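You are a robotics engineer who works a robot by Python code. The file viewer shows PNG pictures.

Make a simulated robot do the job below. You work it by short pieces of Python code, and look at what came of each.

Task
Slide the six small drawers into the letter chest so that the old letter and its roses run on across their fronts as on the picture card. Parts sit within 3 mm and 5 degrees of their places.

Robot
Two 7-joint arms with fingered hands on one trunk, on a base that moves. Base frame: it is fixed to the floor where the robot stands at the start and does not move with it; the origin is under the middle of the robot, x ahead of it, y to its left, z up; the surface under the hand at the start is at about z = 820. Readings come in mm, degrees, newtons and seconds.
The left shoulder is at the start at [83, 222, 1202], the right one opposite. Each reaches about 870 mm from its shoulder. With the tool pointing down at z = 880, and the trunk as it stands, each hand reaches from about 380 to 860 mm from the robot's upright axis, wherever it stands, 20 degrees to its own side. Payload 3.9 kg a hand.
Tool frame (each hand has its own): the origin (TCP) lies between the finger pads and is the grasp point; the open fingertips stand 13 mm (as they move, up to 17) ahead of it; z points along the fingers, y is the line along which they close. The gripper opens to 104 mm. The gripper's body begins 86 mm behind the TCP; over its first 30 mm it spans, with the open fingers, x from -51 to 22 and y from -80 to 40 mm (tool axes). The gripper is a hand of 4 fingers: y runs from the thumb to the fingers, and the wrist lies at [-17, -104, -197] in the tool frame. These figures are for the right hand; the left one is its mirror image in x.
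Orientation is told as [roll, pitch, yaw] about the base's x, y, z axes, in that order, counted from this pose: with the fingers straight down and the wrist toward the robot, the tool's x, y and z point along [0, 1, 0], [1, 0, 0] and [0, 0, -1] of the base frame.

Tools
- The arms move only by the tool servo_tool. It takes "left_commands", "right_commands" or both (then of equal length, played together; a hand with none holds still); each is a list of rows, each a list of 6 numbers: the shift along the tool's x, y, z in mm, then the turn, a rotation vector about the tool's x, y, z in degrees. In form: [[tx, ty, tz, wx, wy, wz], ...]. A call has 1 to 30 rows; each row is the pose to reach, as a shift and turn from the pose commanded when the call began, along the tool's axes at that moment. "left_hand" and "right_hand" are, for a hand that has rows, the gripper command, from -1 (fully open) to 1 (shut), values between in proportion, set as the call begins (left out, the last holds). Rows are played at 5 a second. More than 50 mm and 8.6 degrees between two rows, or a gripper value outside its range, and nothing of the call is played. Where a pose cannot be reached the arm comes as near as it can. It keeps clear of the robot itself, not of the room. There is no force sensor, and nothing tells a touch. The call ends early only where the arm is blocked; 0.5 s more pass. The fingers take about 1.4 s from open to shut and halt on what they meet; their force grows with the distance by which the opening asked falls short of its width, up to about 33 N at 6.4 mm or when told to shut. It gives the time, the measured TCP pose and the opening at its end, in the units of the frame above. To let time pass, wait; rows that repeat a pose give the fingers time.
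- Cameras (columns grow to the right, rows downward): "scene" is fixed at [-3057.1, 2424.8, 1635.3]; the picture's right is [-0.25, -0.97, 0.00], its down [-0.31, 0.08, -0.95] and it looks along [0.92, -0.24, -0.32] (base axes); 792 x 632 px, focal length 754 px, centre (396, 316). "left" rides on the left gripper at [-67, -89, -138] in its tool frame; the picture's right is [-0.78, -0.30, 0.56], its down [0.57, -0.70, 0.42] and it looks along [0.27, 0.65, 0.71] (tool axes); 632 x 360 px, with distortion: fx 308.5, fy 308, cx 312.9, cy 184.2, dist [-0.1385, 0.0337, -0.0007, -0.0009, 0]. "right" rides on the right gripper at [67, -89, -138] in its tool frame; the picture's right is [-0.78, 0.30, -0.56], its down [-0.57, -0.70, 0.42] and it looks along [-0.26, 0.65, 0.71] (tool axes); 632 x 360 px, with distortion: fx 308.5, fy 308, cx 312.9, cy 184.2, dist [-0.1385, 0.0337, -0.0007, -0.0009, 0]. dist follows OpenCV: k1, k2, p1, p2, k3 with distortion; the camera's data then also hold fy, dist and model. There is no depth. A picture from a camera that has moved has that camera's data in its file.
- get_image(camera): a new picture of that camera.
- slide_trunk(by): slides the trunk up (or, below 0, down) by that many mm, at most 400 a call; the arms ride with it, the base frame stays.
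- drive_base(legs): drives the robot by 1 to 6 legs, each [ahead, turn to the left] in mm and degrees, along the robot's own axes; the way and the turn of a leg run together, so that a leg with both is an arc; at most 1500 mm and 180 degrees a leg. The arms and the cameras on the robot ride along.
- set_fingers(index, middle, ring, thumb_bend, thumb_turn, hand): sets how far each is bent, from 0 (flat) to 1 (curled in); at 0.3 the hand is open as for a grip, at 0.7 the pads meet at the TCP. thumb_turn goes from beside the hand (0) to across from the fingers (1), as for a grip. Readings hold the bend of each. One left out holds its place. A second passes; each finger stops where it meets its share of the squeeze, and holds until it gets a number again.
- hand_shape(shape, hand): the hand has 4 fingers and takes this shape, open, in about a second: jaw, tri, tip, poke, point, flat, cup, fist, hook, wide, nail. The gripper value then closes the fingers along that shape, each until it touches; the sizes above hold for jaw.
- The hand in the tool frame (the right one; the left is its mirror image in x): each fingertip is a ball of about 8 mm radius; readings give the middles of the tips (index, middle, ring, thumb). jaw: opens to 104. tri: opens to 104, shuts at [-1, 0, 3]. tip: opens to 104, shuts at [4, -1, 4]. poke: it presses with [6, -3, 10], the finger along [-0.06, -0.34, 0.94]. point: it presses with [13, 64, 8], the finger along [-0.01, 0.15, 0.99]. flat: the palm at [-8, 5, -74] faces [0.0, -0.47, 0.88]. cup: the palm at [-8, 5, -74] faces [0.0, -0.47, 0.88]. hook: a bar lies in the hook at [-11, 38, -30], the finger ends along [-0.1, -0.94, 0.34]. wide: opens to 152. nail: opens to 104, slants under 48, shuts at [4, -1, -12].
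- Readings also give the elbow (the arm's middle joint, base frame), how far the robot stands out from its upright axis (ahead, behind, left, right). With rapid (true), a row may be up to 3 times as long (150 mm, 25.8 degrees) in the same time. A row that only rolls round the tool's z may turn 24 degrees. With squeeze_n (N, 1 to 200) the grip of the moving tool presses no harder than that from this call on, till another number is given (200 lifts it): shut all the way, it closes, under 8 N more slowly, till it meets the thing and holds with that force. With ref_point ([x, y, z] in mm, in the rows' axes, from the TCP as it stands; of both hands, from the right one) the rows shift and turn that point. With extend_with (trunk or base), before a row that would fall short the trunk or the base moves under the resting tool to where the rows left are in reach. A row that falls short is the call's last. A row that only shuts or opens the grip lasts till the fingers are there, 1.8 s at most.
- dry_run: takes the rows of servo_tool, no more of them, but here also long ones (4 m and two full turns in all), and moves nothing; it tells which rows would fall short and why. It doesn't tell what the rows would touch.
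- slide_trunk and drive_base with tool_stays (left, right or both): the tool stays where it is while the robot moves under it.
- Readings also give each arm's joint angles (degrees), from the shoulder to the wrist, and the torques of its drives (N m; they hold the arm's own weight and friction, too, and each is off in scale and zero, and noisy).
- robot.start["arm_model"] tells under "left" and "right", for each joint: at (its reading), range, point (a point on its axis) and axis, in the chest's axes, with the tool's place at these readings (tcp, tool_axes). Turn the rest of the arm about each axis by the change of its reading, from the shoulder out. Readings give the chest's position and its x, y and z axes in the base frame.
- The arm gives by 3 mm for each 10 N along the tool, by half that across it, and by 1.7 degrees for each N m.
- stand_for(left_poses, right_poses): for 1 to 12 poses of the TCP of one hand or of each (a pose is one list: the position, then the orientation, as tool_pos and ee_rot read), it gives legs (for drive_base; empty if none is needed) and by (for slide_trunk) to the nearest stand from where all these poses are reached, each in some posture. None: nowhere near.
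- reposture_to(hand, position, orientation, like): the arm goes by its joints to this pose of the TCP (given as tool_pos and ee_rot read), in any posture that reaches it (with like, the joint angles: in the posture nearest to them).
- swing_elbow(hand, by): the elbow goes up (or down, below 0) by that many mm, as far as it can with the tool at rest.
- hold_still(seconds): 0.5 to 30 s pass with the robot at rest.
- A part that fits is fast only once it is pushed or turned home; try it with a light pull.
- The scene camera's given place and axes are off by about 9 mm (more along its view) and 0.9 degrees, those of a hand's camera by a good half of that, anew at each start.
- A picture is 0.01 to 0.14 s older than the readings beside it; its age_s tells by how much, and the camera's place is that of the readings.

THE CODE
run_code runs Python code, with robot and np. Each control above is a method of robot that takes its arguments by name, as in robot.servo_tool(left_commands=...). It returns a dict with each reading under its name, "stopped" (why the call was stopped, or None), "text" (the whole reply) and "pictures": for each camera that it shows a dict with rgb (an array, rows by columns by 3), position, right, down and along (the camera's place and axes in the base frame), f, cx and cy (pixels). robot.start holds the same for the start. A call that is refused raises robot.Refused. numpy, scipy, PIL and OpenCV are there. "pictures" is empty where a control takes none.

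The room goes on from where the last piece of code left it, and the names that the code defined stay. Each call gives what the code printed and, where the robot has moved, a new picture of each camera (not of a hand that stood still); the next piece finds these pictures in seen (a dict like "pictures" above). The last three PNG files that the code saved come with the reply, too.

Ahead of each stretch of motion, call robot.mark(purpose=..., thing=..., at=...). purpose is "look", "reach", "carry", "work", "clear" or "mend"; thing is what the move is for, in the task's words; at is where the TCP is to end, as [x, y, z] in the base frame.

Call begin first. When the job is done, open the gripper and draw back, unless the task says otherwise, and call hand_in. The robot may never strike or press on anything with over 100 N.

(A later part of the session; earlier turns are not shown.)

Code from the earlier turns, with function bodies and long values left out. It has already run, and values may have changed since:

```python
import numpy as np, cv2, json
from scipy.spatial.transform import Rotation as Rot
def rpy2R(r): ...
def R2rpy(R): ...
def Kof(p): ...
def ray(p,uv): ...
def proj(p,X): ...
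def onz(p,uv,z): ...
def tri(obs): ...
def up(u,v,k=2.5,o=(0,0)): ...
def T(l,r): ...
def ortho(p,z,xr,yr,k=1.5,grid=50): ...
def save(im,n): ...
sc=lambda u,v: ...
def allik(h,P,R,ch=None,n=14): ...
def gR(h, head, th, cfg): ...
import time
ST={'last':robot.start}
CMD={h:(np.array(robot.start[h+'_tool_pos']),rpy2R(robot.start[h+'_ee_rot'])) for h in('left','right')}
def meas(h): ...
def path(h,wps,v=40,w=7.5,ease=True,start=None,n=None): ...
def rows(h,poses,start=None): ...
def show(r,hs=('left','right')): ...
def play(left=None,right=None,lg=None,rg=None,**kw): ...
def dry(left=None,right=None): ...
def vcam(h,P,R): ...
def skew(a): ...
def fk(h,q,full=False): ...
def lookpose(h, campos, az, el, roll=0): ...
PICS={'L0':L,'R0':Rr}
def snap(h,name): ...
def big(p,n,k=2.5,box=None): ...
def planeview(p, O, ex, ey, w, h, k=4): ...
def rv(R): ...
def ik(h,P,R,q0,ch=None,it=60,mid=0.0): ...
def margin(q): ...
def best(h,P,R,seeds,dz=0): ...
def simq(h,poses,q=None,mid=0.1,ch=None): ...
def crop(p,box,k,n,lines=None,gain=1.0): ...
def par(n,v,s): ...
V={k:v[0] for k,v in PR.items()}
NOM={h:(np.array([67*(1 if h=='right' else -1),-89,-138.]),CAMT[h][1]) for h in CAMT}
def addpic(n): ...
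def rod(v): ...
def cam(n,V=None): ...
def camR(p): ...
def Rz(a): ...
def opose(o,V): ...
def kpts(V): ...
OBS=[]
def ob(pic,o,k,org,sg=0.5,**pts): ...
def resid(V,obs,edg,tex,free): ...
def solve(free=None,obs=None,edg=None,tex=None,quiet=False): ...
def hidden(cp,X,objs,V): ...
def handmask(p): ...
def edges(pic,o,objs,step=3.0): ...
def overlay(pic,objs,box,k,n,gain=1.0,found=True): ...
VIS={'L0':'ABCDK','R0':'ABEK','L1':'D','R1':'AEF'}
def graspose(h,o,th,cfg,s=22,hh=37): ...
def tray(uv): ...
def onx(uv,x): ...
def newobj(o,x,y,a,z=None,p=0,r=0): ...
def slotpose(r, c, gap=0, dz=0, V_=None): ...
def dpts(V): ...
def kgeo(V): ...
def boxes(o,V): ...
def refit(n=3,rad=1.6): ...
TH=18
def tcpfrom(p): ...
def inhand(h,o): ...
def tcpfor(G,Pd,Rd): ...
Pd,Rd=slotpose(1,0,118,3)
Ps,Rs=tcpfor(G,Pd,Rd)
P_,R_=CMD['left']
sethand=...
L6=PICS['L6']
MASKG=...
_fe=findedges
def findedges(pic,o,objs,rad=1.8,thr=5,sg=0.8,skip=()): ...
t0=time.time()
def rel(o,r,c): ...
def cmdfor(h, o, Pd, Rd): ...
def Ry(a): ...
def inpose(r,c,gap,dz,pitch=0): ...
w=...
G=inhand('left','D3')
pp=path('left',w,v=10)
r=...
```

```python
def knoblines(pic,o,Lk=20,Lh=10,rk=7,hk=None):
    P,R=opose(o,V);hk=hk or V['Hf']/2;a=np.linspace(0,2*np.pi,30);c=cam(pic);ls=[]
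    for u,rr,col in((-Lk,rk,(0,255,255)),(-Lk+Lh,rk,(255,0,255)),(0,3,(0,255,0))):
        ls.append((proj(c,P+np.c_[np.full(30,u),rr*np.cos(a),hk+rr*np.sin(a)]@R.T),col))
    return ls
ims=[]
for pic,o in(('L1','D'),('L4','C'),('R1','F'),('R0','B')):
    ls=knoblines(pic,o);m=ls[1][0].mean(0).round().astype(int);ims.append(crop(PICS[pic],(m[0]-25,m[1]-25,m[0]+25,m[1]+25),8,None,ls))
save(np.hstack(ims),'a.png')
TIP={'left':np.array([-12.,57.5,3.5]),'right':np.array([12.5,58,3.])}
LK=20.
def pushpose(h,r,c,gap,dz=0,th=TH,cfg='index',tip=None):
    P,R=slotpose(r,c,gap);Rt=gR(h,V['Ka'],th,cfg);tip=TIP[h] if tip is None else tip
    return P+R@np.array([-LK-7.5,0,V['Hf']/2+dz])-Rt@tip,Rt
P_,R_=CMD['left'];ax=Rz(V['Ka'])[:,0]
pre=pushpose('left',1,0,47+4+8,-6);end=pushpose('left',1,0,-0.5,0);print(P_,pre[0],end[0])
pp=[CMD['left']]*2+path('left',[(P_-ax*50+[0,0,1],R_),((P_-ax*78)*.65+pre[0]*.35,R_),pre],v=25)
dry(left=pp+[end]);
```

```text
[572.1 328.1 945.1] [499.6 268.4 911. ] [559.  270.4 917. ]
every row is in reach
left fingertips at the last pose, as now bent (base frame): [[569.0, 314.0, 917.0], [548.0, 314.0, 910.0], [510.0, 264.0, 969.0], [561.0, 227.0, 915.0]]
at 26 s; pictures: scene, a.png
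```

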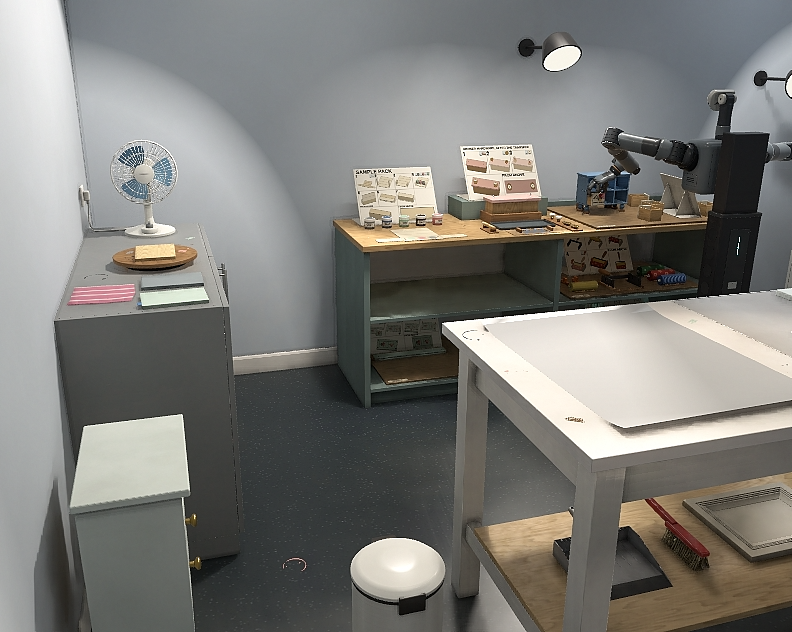

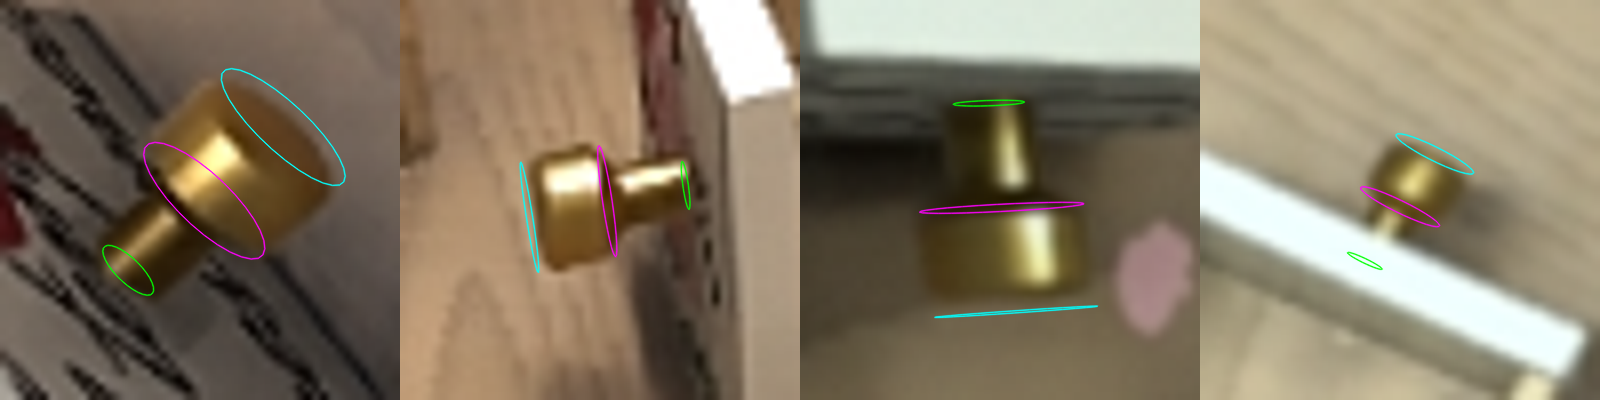

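```python
LK=18.3
pre=pushpose('left',1,0,47+4+8,-6);end=pushpose('left',1,0,-0.5,0)
pp=[CMD['left']]*2+path('left',[(P_-ax*50+[0,0,1],R_),((P_-ax*76)*.65+pre[0]*.35,R_),pre],v=25)
robot.mark(purpose='reach',thing='knob of the bottom left drawer',at=[float(x) for x in pre[0]])
r=play(left=pp,lg=-1);print(r['left_fingertips'])
p=snap('left','L8');addpic('L8')
P,R=slotpose(1,0,47,0);newobj('D5',P[0],P[1],V['Ka'],P[2],0,0)
overlay('L8',['D5','K'],(200,0,632,360),3,'a.png',gain=1.2);
```

```text
t 33.0 stopped None
  left [502.4, 268.7, 910.1] [-17.8, -0.2, 91.8] gap 95.8 q [59.8, 71.4, -81.5, 130.1, 47.3, -105.6, 172.2] elb [257.6, 451.9, 1182.2] err [ 1.1  0.3 -0.9]
[[-12.7, 58.9, 2.8], [11.1, 60.5, 3.5], [30.1, -6.4, -53.9], [0.2, -62.0, 0.6]]
at 33 s; pictures: scene, left, a.png
```

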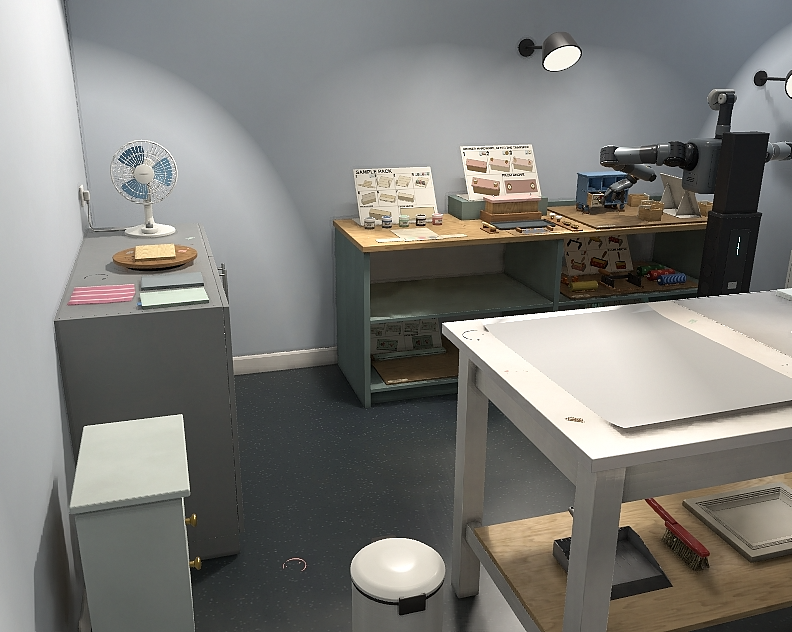

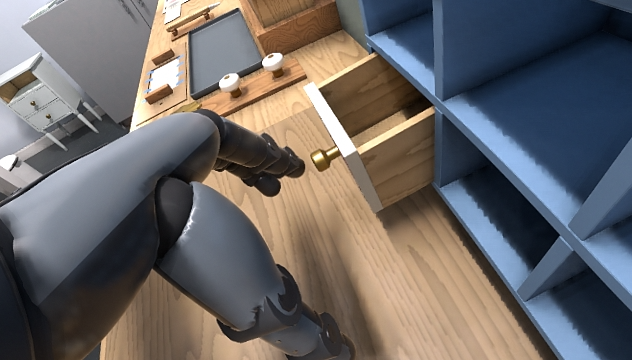

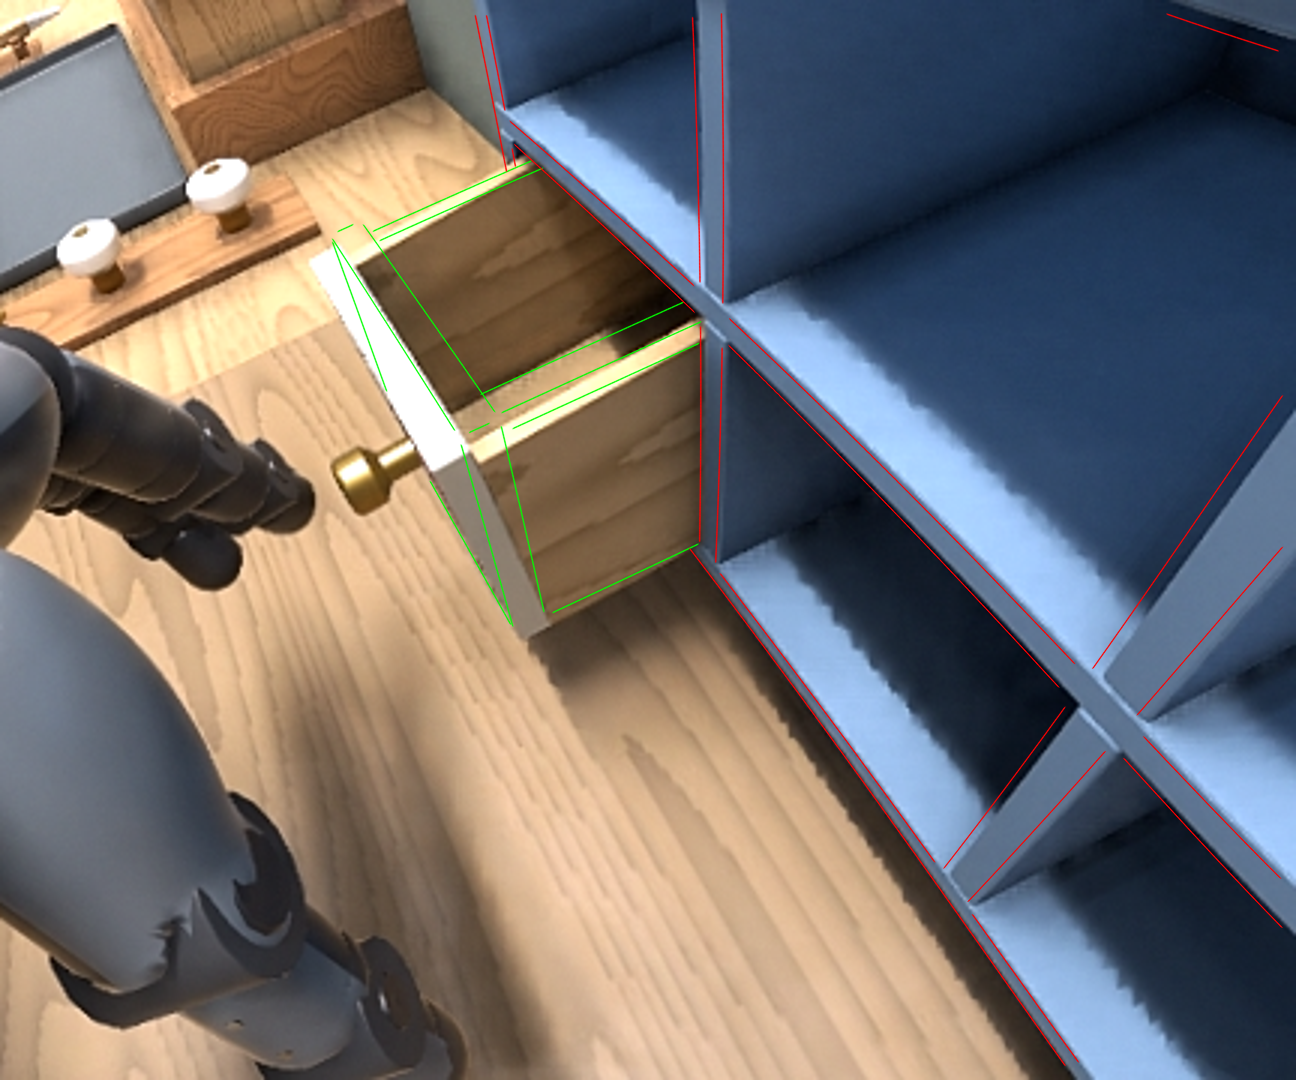

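```python
def fitlocal(pic,objs,free,rads=(5,3,1.8,1.6),quiet=True):
    fr=list(free)+[f'{pic}p{k}{i}' for k in 'tr' for i in range(3)]
    for rad in rads:
        e=[x for o in objs for x in findedges(pic,o,objs,rad=rad)]
        sd=solve(free=fr,obs=[o for o in OBS if o[0]==pic],edg=e,tex=[],quiet=True)
    if not quiet: print({k:(round(V[k],2),round(float(sd[k]),2)) for k in fr})
def six(o): return [o+k for k in 'xyzapr']
P,R=slotpose(1,0,47,-6);newobj('D5',P[0],P[1],V['Ka'],P[2],-7,0)
fitlocal('L8',['D5','K'],six('D5'),rads=(3,1.8,1.6),quiet=False);rel('D5',1,0)
P,R=opose('D5',V);kn=P+R@[-LK,0,V['Hf']/2];Pt,Rt=meas('left');tip=Pt+Rt@np.array(ST['last']['left_fingertips'][0]);print('knob',kn,'tip',tip)
TIP['left']=np.array(ST['last']['left_fingertips'][0])
w=[pushpose('left',1,0,48,-7),pushpose('left',1,0,28,-2.5),pushpose('left',1,0,-0.5,0)]
pp=path('left',w,v=9);print(len(pp))
r=dry(left=pp)
if 'every row' in r['text'] and np.abs(kn-tip)[1:].max()<4:
    robot.mark(purpose='work',thing='bottom left drawer',at=[float(x) for x in w[-1][0]])
    r=play(left=pp);print(r['left_fingertips'])
    p=snap('left','L9');addpic('L9')
    P,R=slotpose(1,0,0,0);newobj('D6',P[0],P[1],V['Ka'],P[2],0,0)
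    overlay('L9',['D6','K'],(200,0,632,360),3,'a.png',gain=1.2);
```

```text
{'D5x': (550.33, 0.2), 'D5y': (327.46, 0.48), 'D5z': (880.99, 0.42), 'D5a': (1.38, 0.17), 'D5p': (-6.65, 0.19), 'D5r': (0.23, 0.16), 'L8pt0': (-0.09, 0.17), 'L8pt1': (-0.38, 0.13), 'L8pt2': (1.47, 0.09), 'L8pr0': (-0.02, 0.05), 'L8pr1': (-0.02, 0.05), 'L8pr2': (-0.02, 0.04)}
D5 front [-46.25, -0.19, -3.73] back [52.76, -1.18, 7.82] yaw,pitch,roll [-0.57, -6.65, 0.23]
knob [528.4 326.8 911.3] tip [513.5 328.  911.5]
9
every row is in reach
left fingertips at the last pose, as now bent (base frame): [[570.0, 329.0, 917.0], [549.0, 329.0, 909.0], [515.0, 261.0, 959.0], [562.0, 209.0, 916.0]]
t 37.1 stopped None
  left [560.2, 270.8, 917.3] [-17.8, -0.2, 91.8] gap 95.8 q [62.5, 65.7, -79.7, 117.9, 48.6, -103.6, 165.5] elb [279.7, 435.5, 1178.6] err [-0.1  1.7  1.2]
[[-12.7, 58.9, 2.8], [11.1, 60.5, 3.5], [30.1, -6.4, -53.9], [0.2, -62.0, 0.6]]
at 37 s; pictures: scene, left, a.png
```

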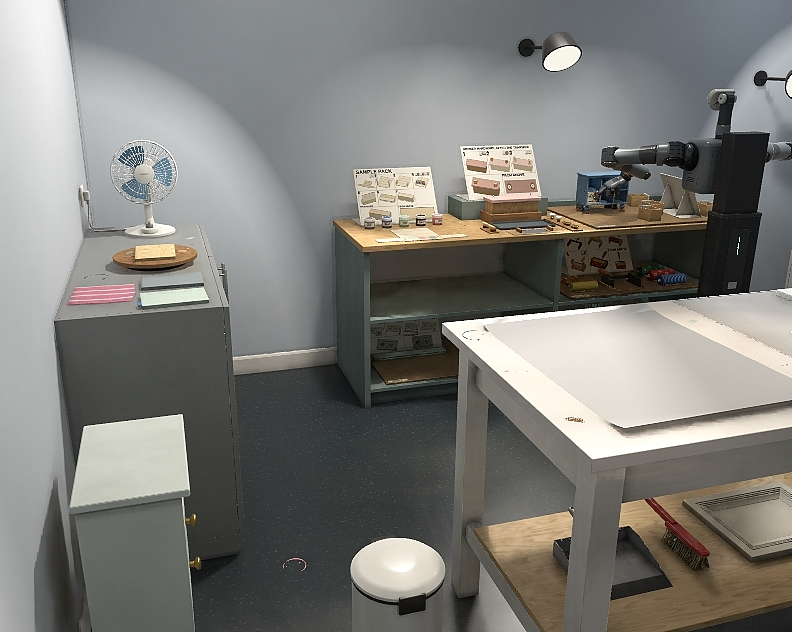

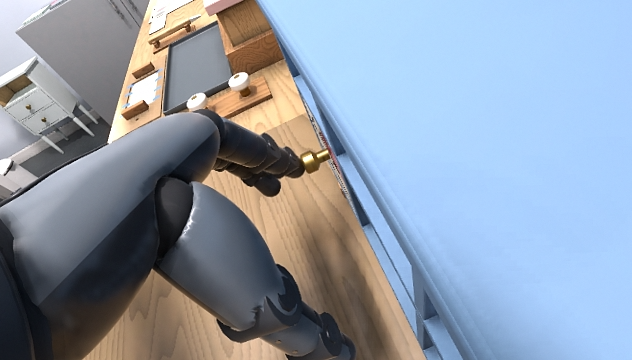

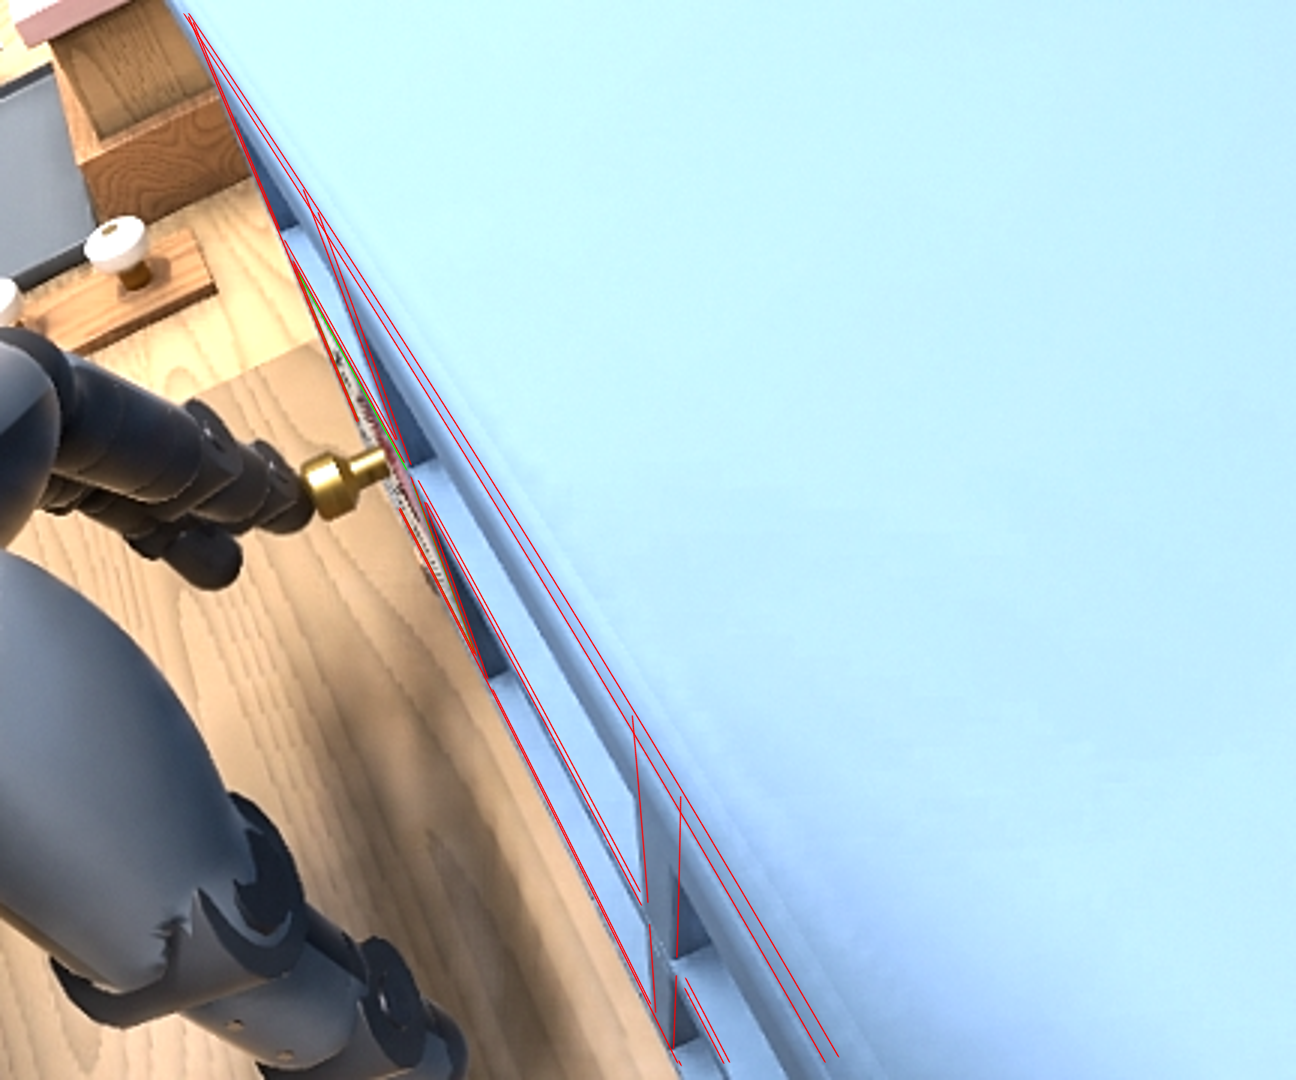

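```python
def klines(pic,o): return knoblines(pic,o,LK,8.3,7.5)
def flush(pic,r,c,n,k=10,half=45):
    P,R=slotpose(r,c,0,0);newobj('T',P[0],P[1],V['Ka'],P[2],0,0)
    ls=klines(pic,'T');m=ls[2][0].mean(0).round().astype(int);cc=cam(pic);dp=dpts(V)
    cs=np.array([dp[x] for x in('FTL','FTR','FBR','FBL','FTL')],float);X=np.vstack([np.linspace(cs[i],cs[i+1],12) for i in range(4)])
    ls.append((proj(cc,P+X@R.T),(0,255,0)));box=(m[0]-half,m[1]-half,m[0]+half,m[1]+half)
    print('px per mm depth',proj(cc,P+R@[1,0,32])-proj(cc,P+R@[0,0,32]))
    save(np.hstack([crop(PICS[pic],box,k,None,ls,1.2),crop(PICS[pic],box,k,None,None,1.2)]),n)
fitlocal('L9',['K'],[],rads=(1.5,1.2),quiet=False)
flush('L9',1,0,'a.png',7,60)
im=planeview(cam('L4'),opose('C',V)[0]+[0,0,32.6],-opose('C',V)[1][:,1],np.array([0,0,-1.]),76,65,5);save(im,'b.png')
```

```text
{'L9pt0': (0.13, 0.18), 'L9pt1': (0.15, 0.28), 'L9pt2': (-0.07, 0.41), 'L9pr0': (-0.04, 0.07), 'L9pr1': (0.12, 0.05), 'L9pr2': (-0.06, 0.04)}
px per mm depth [ 1.3 -0.6]
at 37 s; pictures: a.png, b.png
```

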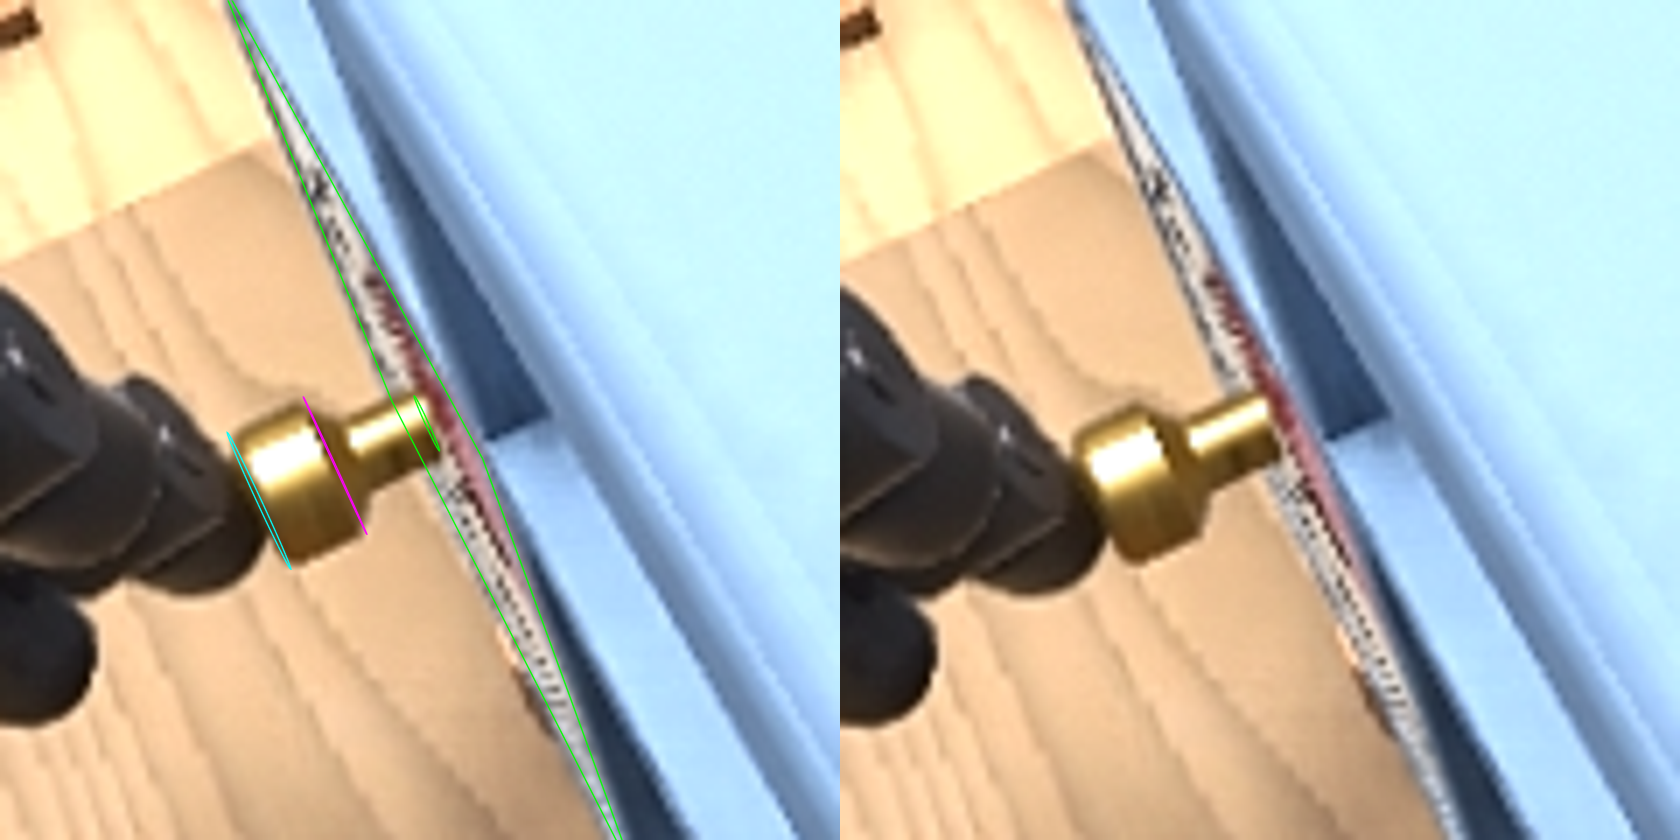

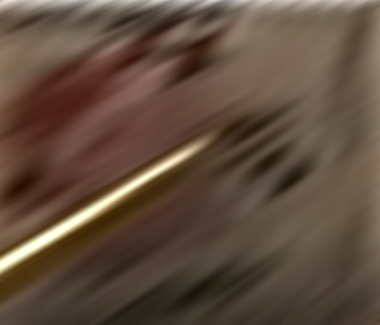

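```python
THR=27
Pg,Rg=graspose('left','C',THR,'ring',25,53);Ph=Pg+[0,0,62];print(Pg,R2rpy(Rg))
P_,R_=CMD['left']
w=[(P_-ax*28+[0,-3,8],R_),(np.array([460,185,955]),rpy2R([8,0,88])),(Ph,Rg)]
pp=path('left',w,v=32);print(len(pp))
for (p_,r_),(q,ep,er) in list(zip(pp,simq('left',pp,mid=.3))): print(p_.round(),(p_+r_@NOM['left'][0]).round(),q.round(),round(ep,1))
dry(left=pp+[(Pg,Rg)])
im=planeview(cam('R1'),opose('F',V)[0]+[0,0,32.6],-opose('F',V)[1][:,1],np.array([0,0,-1.]),76,65,5);save(np.clip(im*2.,0,255).astype(np.uint8),'b.png')
```

```text
[406.4 118.5 887. ] [27.   0.  94.3]
10
[547. 268. 920.] [ 570.  180. 1072.] [  57.   66.  -75.  121.   46. -107.  165.] 0.0
[521. 260. 929.] [ 548.  172. 1080.] [  56.   68.  -73.  126.   48. -110.  167.] 0.0
[501. 242. 939.] [ 541.  153. 1087.] [  65.   68.  -78.  129.   58. -111.  168.] 0.0
[487. 222. 947.] [ 540.  131. 1090.] [  80.   67.  -89.  129.   72. -108.  169.] 0.0
[473. 202. 953.] [ 542.  110. 1088.] [  94.   63. -100.  126.   85. -102.  168.] 0.0
[459. 183. 955.] [ 542.   92. 1082.] [ 106.   57. -109.  123.   98.  -97.  165.] 0.0
[442. 163. 955.] [ 541.   74. 1071.] [ 114.   49. -116.  119.  111.  -92.  161.] 0.0
[424. 141. 953.] [ 539.   56. 1058.] [ 118.   42. -119.  114.  122.  -90.  158.] 0.0
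[412. 125. 951.] [ 536.   44. 1047.] [ 119.   37. -120.  111.  129.  -90.  156.] 0.0
[406. 118. 949.] [ 535.   39. 1042.] [ 119.   35. -120.  109.  131.  -90.  155.] 0.0
every row is in reach
left fingertips at the last pose, as now bent (base frame): [[411.0, 179.0, 879.0], [390.0, 178.0, 889.0], [404.0, 112.0, 949.0], [410.0, 58.0, 887.0]]
at 39 s; pictures: scene, b.png
```

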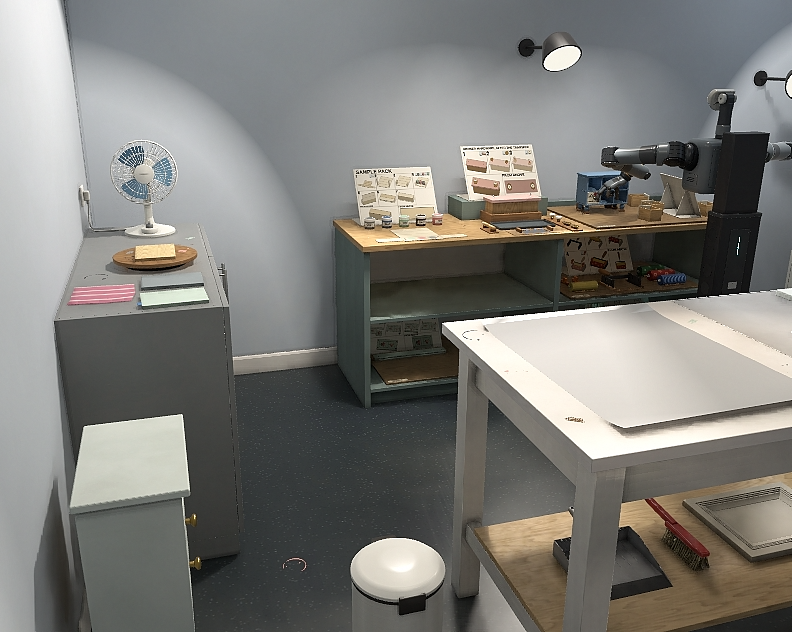

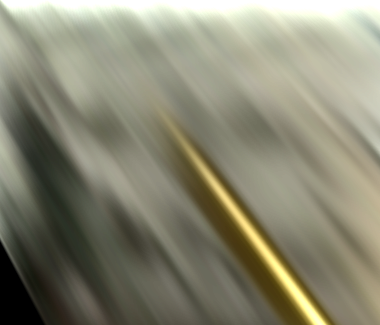

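```python
w=[(P_-ax*28+[0,-3,8],rpy2R([-17,0,87])),(np.array([465,185,955]),rpy2R([6,0,78])),(Ph,Rg)]
pp=path('left',w,v=32);print(len(pp))
r=dry(left=pp+[(Pg,Rg)])
if 'every row' in r['text']:
    robot.mark(purpose='reach',thing='bottom middle drawer',at=[float(x) for x in Ph])
    r=play(left=pp);print(r['left_fingertips'])
    p=snap('left','L10');addpic('L10')
    fitlocal('L10',['C'],['Cx','Cy','Ca'],rads=(2.5,1.6),quiet=False)
    overlay('L10',['C','B'],(200,0,632,360),3,'a.png',gain=1.2)
    def frontview(pic,o,k=5): 
        P,R=opose(o,V);return planeview(cam(pic),P+R@[0,0,32.6],-R[:,1],-R[:,2],80,69,k)
    save(np.clip(frontview('L10','C')*1.4,0,255).astype(np.uint8),'b.png')
```

```text
10
every row is in reach
left fingertips at the last pose, as now bent (base frame): [[410.0, 171.0, 878.0], [390.0, 178.0, 889.0], [404.0, 112.0, 949.0], [410.0, 58.0, 887.0]]
t 43.7 stopped None
  left [404.9, 117.1, 947.6] [26.9, 0.1, 94.3] gap 95.3 q [93.9, 46.0, -93.4, 111.7, 115.1, -110.1, 167.5] elb [359.3, 319.6, 1266.2] err [-1.5 -1.4 -1.4]
[[-12.3, 57.1, 4.2], [11.1, 60.5, 3.5], [30.1, -6.4, -53.9], [0.2, -62.0, 0.6]]
{'Cx': (432.27, 0.6), 'Cy': (120.53, 0.58), 'Ca': (184.82, 0.16), 'L10pt0': (-0.59, 0.37), 'L10pt1': (-0.08, 0.5), 'L10pt2': (-0.36, 0.46), 'L10pr0': (0.02, 0.08), 'L10pr1': (0.04, 0.06), 'L10pr2': (-0.04, 0.07)}
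at 44 s; pictures: scene, left, a.png, b.png
```

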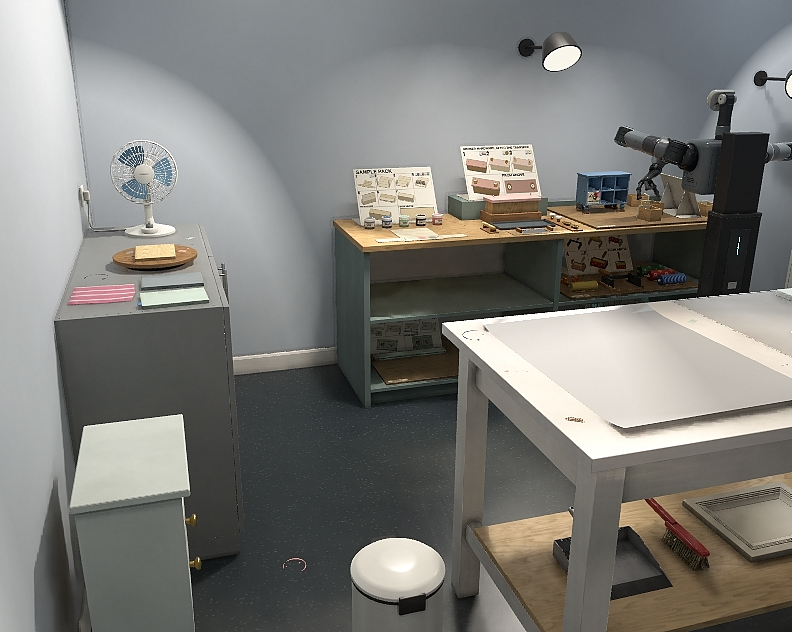

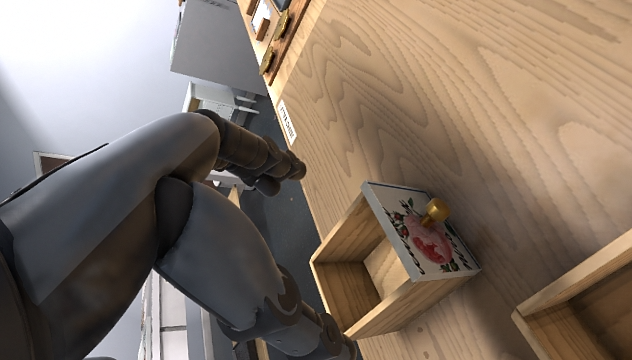

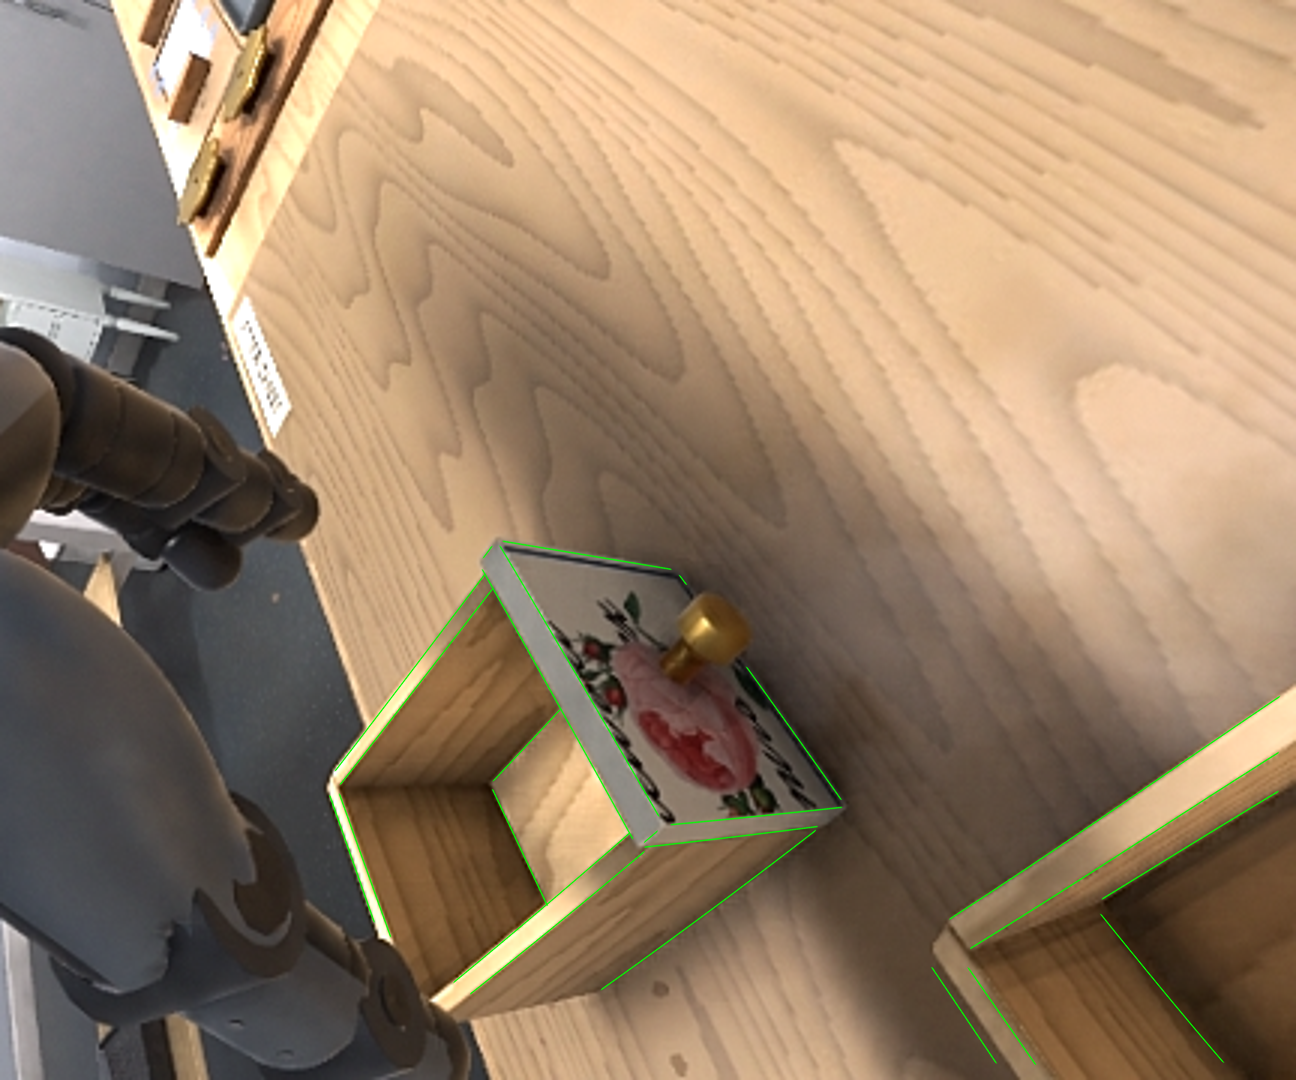

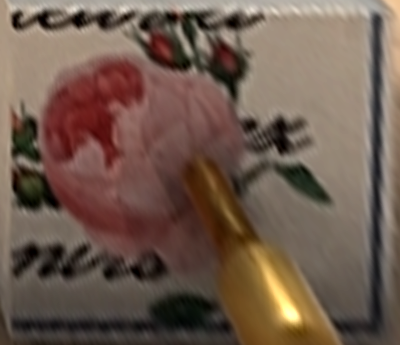

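```python
V['Cx'],V['Cy'],V['Ca']=431.8,120.45,184.6
Pg,Rg=graspose('left','C',THR,'ring',25.5,52.5)
robot.mark(purpose='reach',thing='bottom right drawer',at=[float(x) for x in Pg])
r=play(left=path('left',[(Pg,Rg)],v=20))
p=snap('left','L11');addpic('L11')
a=overlay('L11',['C'],(200,60,560,360),2,None,gain=1.2)
e=np.array(r['left_tool_pos'])-Pg
if np.abs(e).max()<3.5:
    r=play(left=[CMD['left']],lg=1,squeeze_n=15);print(r['left_fingertips'])
    p=snap('left','L12');addpic('L12');p['mask']=MASKG
    b=overlay('L12',['C'],(200,60,560,360),2,None,gain=1.2);save(np.hstack([a,b]),'a.png')
```

```text
t 45.1 stopped None
  left [404.7, 119.4, 886.7] [26.9, 0.2, 94.2] gap 95.3 q [98.9, 38.8, -108.4, 107.7, 115.3, -96.4, 163.3] elb [367.9, 280.9, 1275.1] err [-1.7  1.   0.2]
t 46.3 stopped None
  left [404.6, 119.3, 886.6] [26.9, 0.2, 94.2] gap 82.5 q [98.9, 38.8, -108.4, 107.7, 115.3, -96.4, 163.3] elb [367.0, 283.9, 1274.9] err [-1.8  0.9  0.1]
[[-12.3, 54.5, 3.7], [11.3, 44.6, 4.1], [30.1, -6.4, -53.9], [0.3, -49.1, 3.1]]
at 46 s; pictures: scene, left, a.png
```

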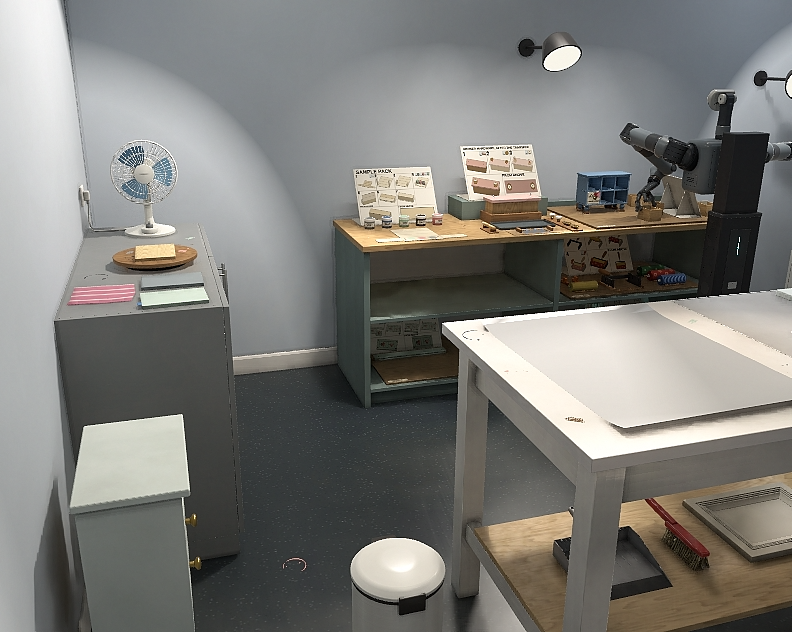

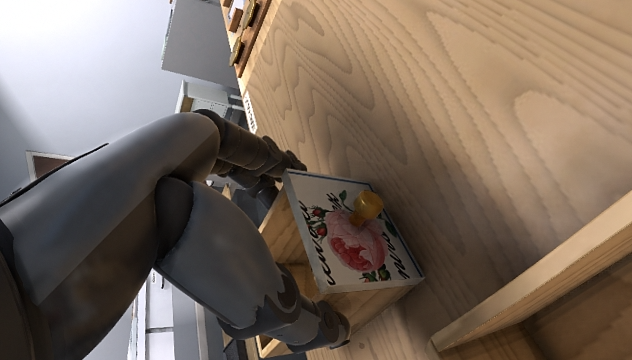

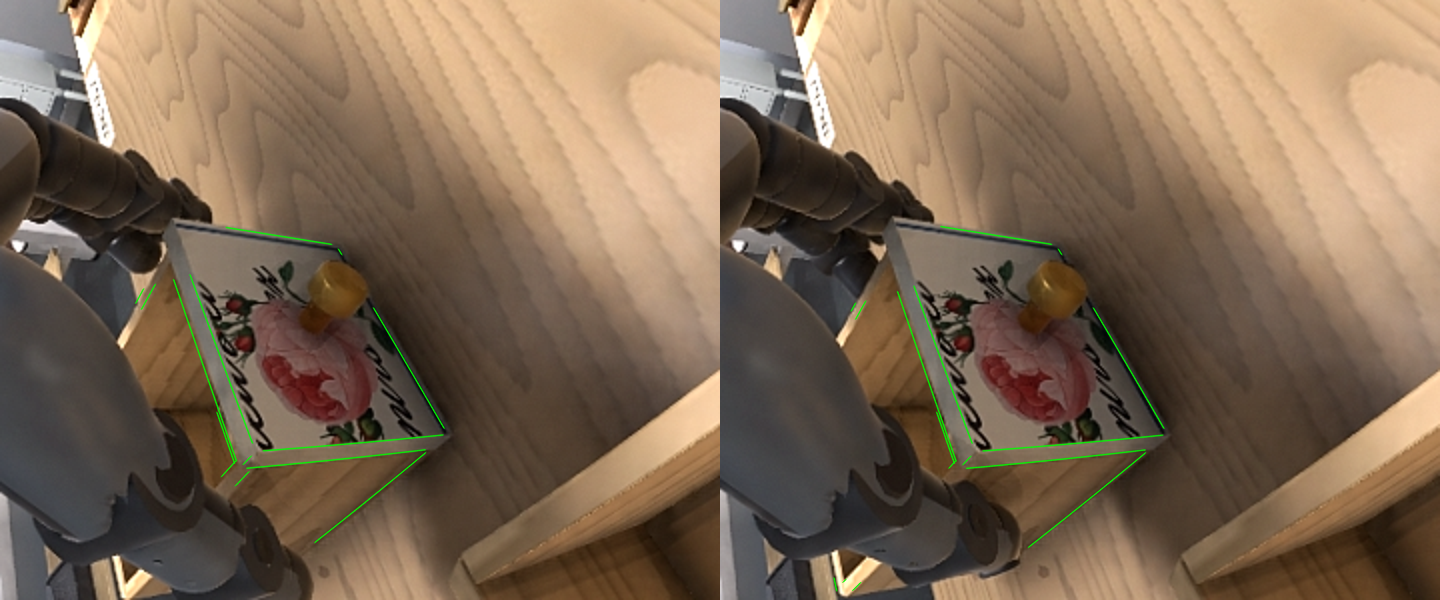

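```python
r=robot.get_image(camera='left');print(r['text']);p=r['pictures']['left']
print(ST['last']['left_bend'])
crop(p,(200,100,400,360),5,'a.png',gain=1.8);crop(PICS['L11'],(200,100,400,360),5,'b.png',gain=1.8);
```

```text
taken
[0.33, 0.41, 0.95, 0.4, 0.99]
at 47 s; pictures: a.png, b.png
```

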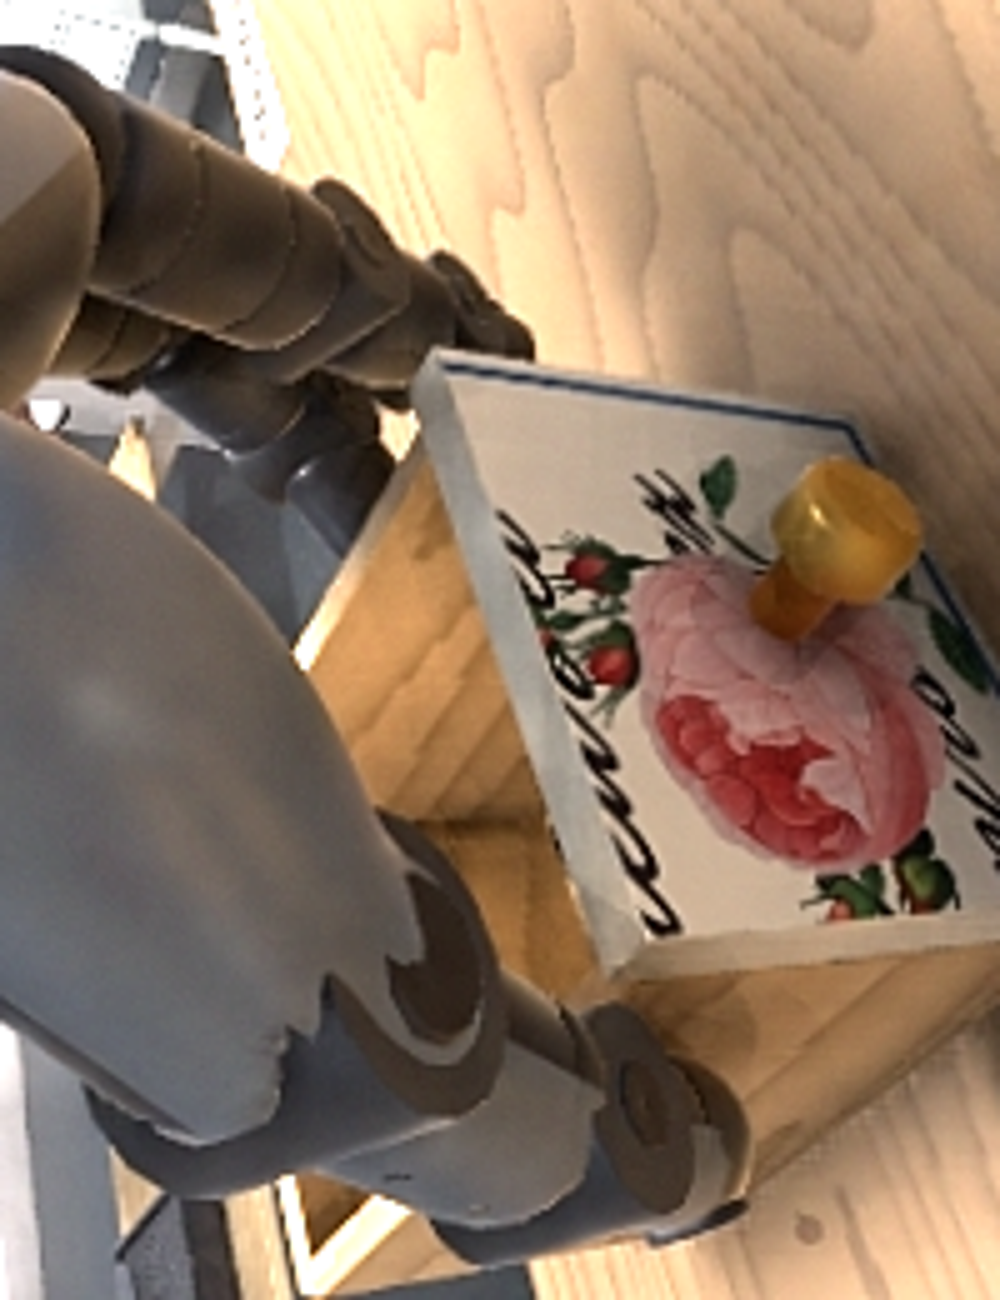

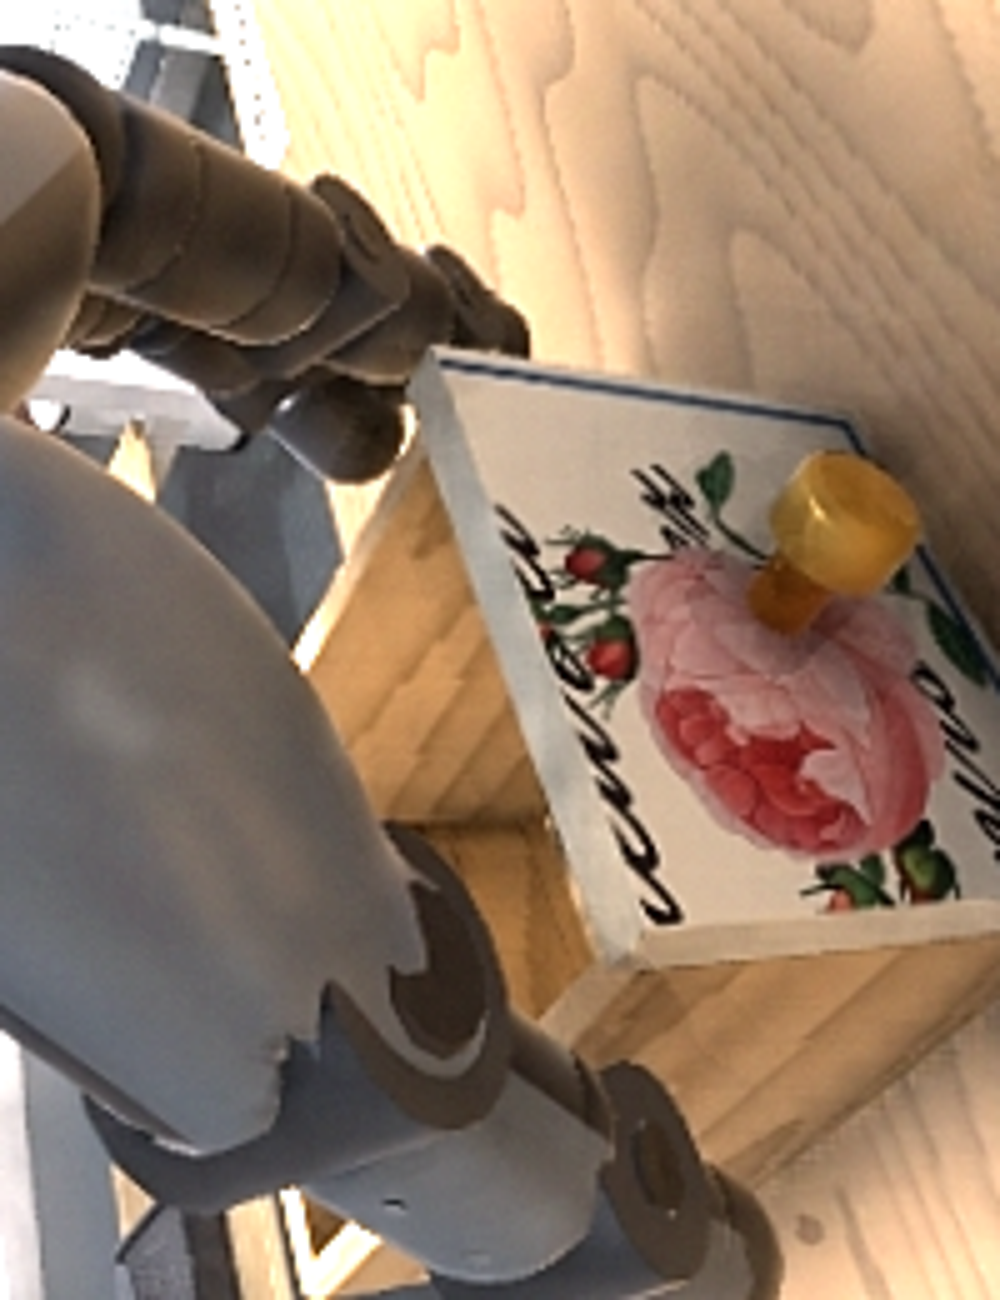

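```python
robot.mark(purpose='mend',thing='bottom right drawer',at=[float(x) for x in Pg])
r=robot.set_fingers(index=0.7,hand='left');ST['last']=r;print(r['text'])
p=snap('left','L12');p['mask']=MASKG
crop(p,(200,100,400,360),5,'a.png',gain=1.8);
```

```text
time: 47.7
left_tool_pos: [404.6, 119.3, 886.5]
left_ee_rot: [26.9, 0.1, 94.2]
left_finger_gap: 77.7
left_shape: fingers
left_bend: [0.42, 0.44, 0.95, 0.39, 0.99]
left_fingertips: [[-10.0, 39.1, 8.2], [10.9, 42.2, 3.7], [30.1, -6.4, -53.9], [1.5, -53.0, 2.2]]
left_joint angles: [98.9, 38.8, -108.4, 107.7, 115.3, -96.4, 163.3]
left_joint torques: [16.17, 5.36, 6.76, -0.47, -0.47, -0.85, 0.1]
left_elbow: [368.0, 284.5, 1276.2]
right_tool_pos: [564.0, -280.4, 1063.9]
right_ee_rot: [-44.9, -8.0, 125.1]
right_finger_gap: 103.7
right_shape: jaw
right_bend: [0.3, 0.3, 0.3, 0.3, 0.98]
right_fingertips: [[12.6, 59.7, 3.0], [-10.8, 60.7, 3.8], [-35.0, 60.2, -0.7], [-0.3, -59.8, 0.7]]
right_joint angles: [41.5, 83.5, -47.2, 81.0, -27.1, 76.4, 35.6]
right_joint torques: [9.8, 8.53, 9.91, -1.91, 1.15, 0.22, 0.01]
right_elbow: [185.9, -493.5, 1189.2]
trunk travel left (down, up): [-650.0, 290.0]
robot x, y, heading: [-0.1, -3.4, 0.1]
stands out: [614.0, 235.0, 352.0, 562.0]
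chest position: [0.1, -0.5, 1196.1]
chest axes: [[1.0, 0.0, -0.0002], [0.0, 1.0, 0.0001], [0.0002, -0.0001, 1.0]]
at 48 s; pictures: scene, left, a.png
```

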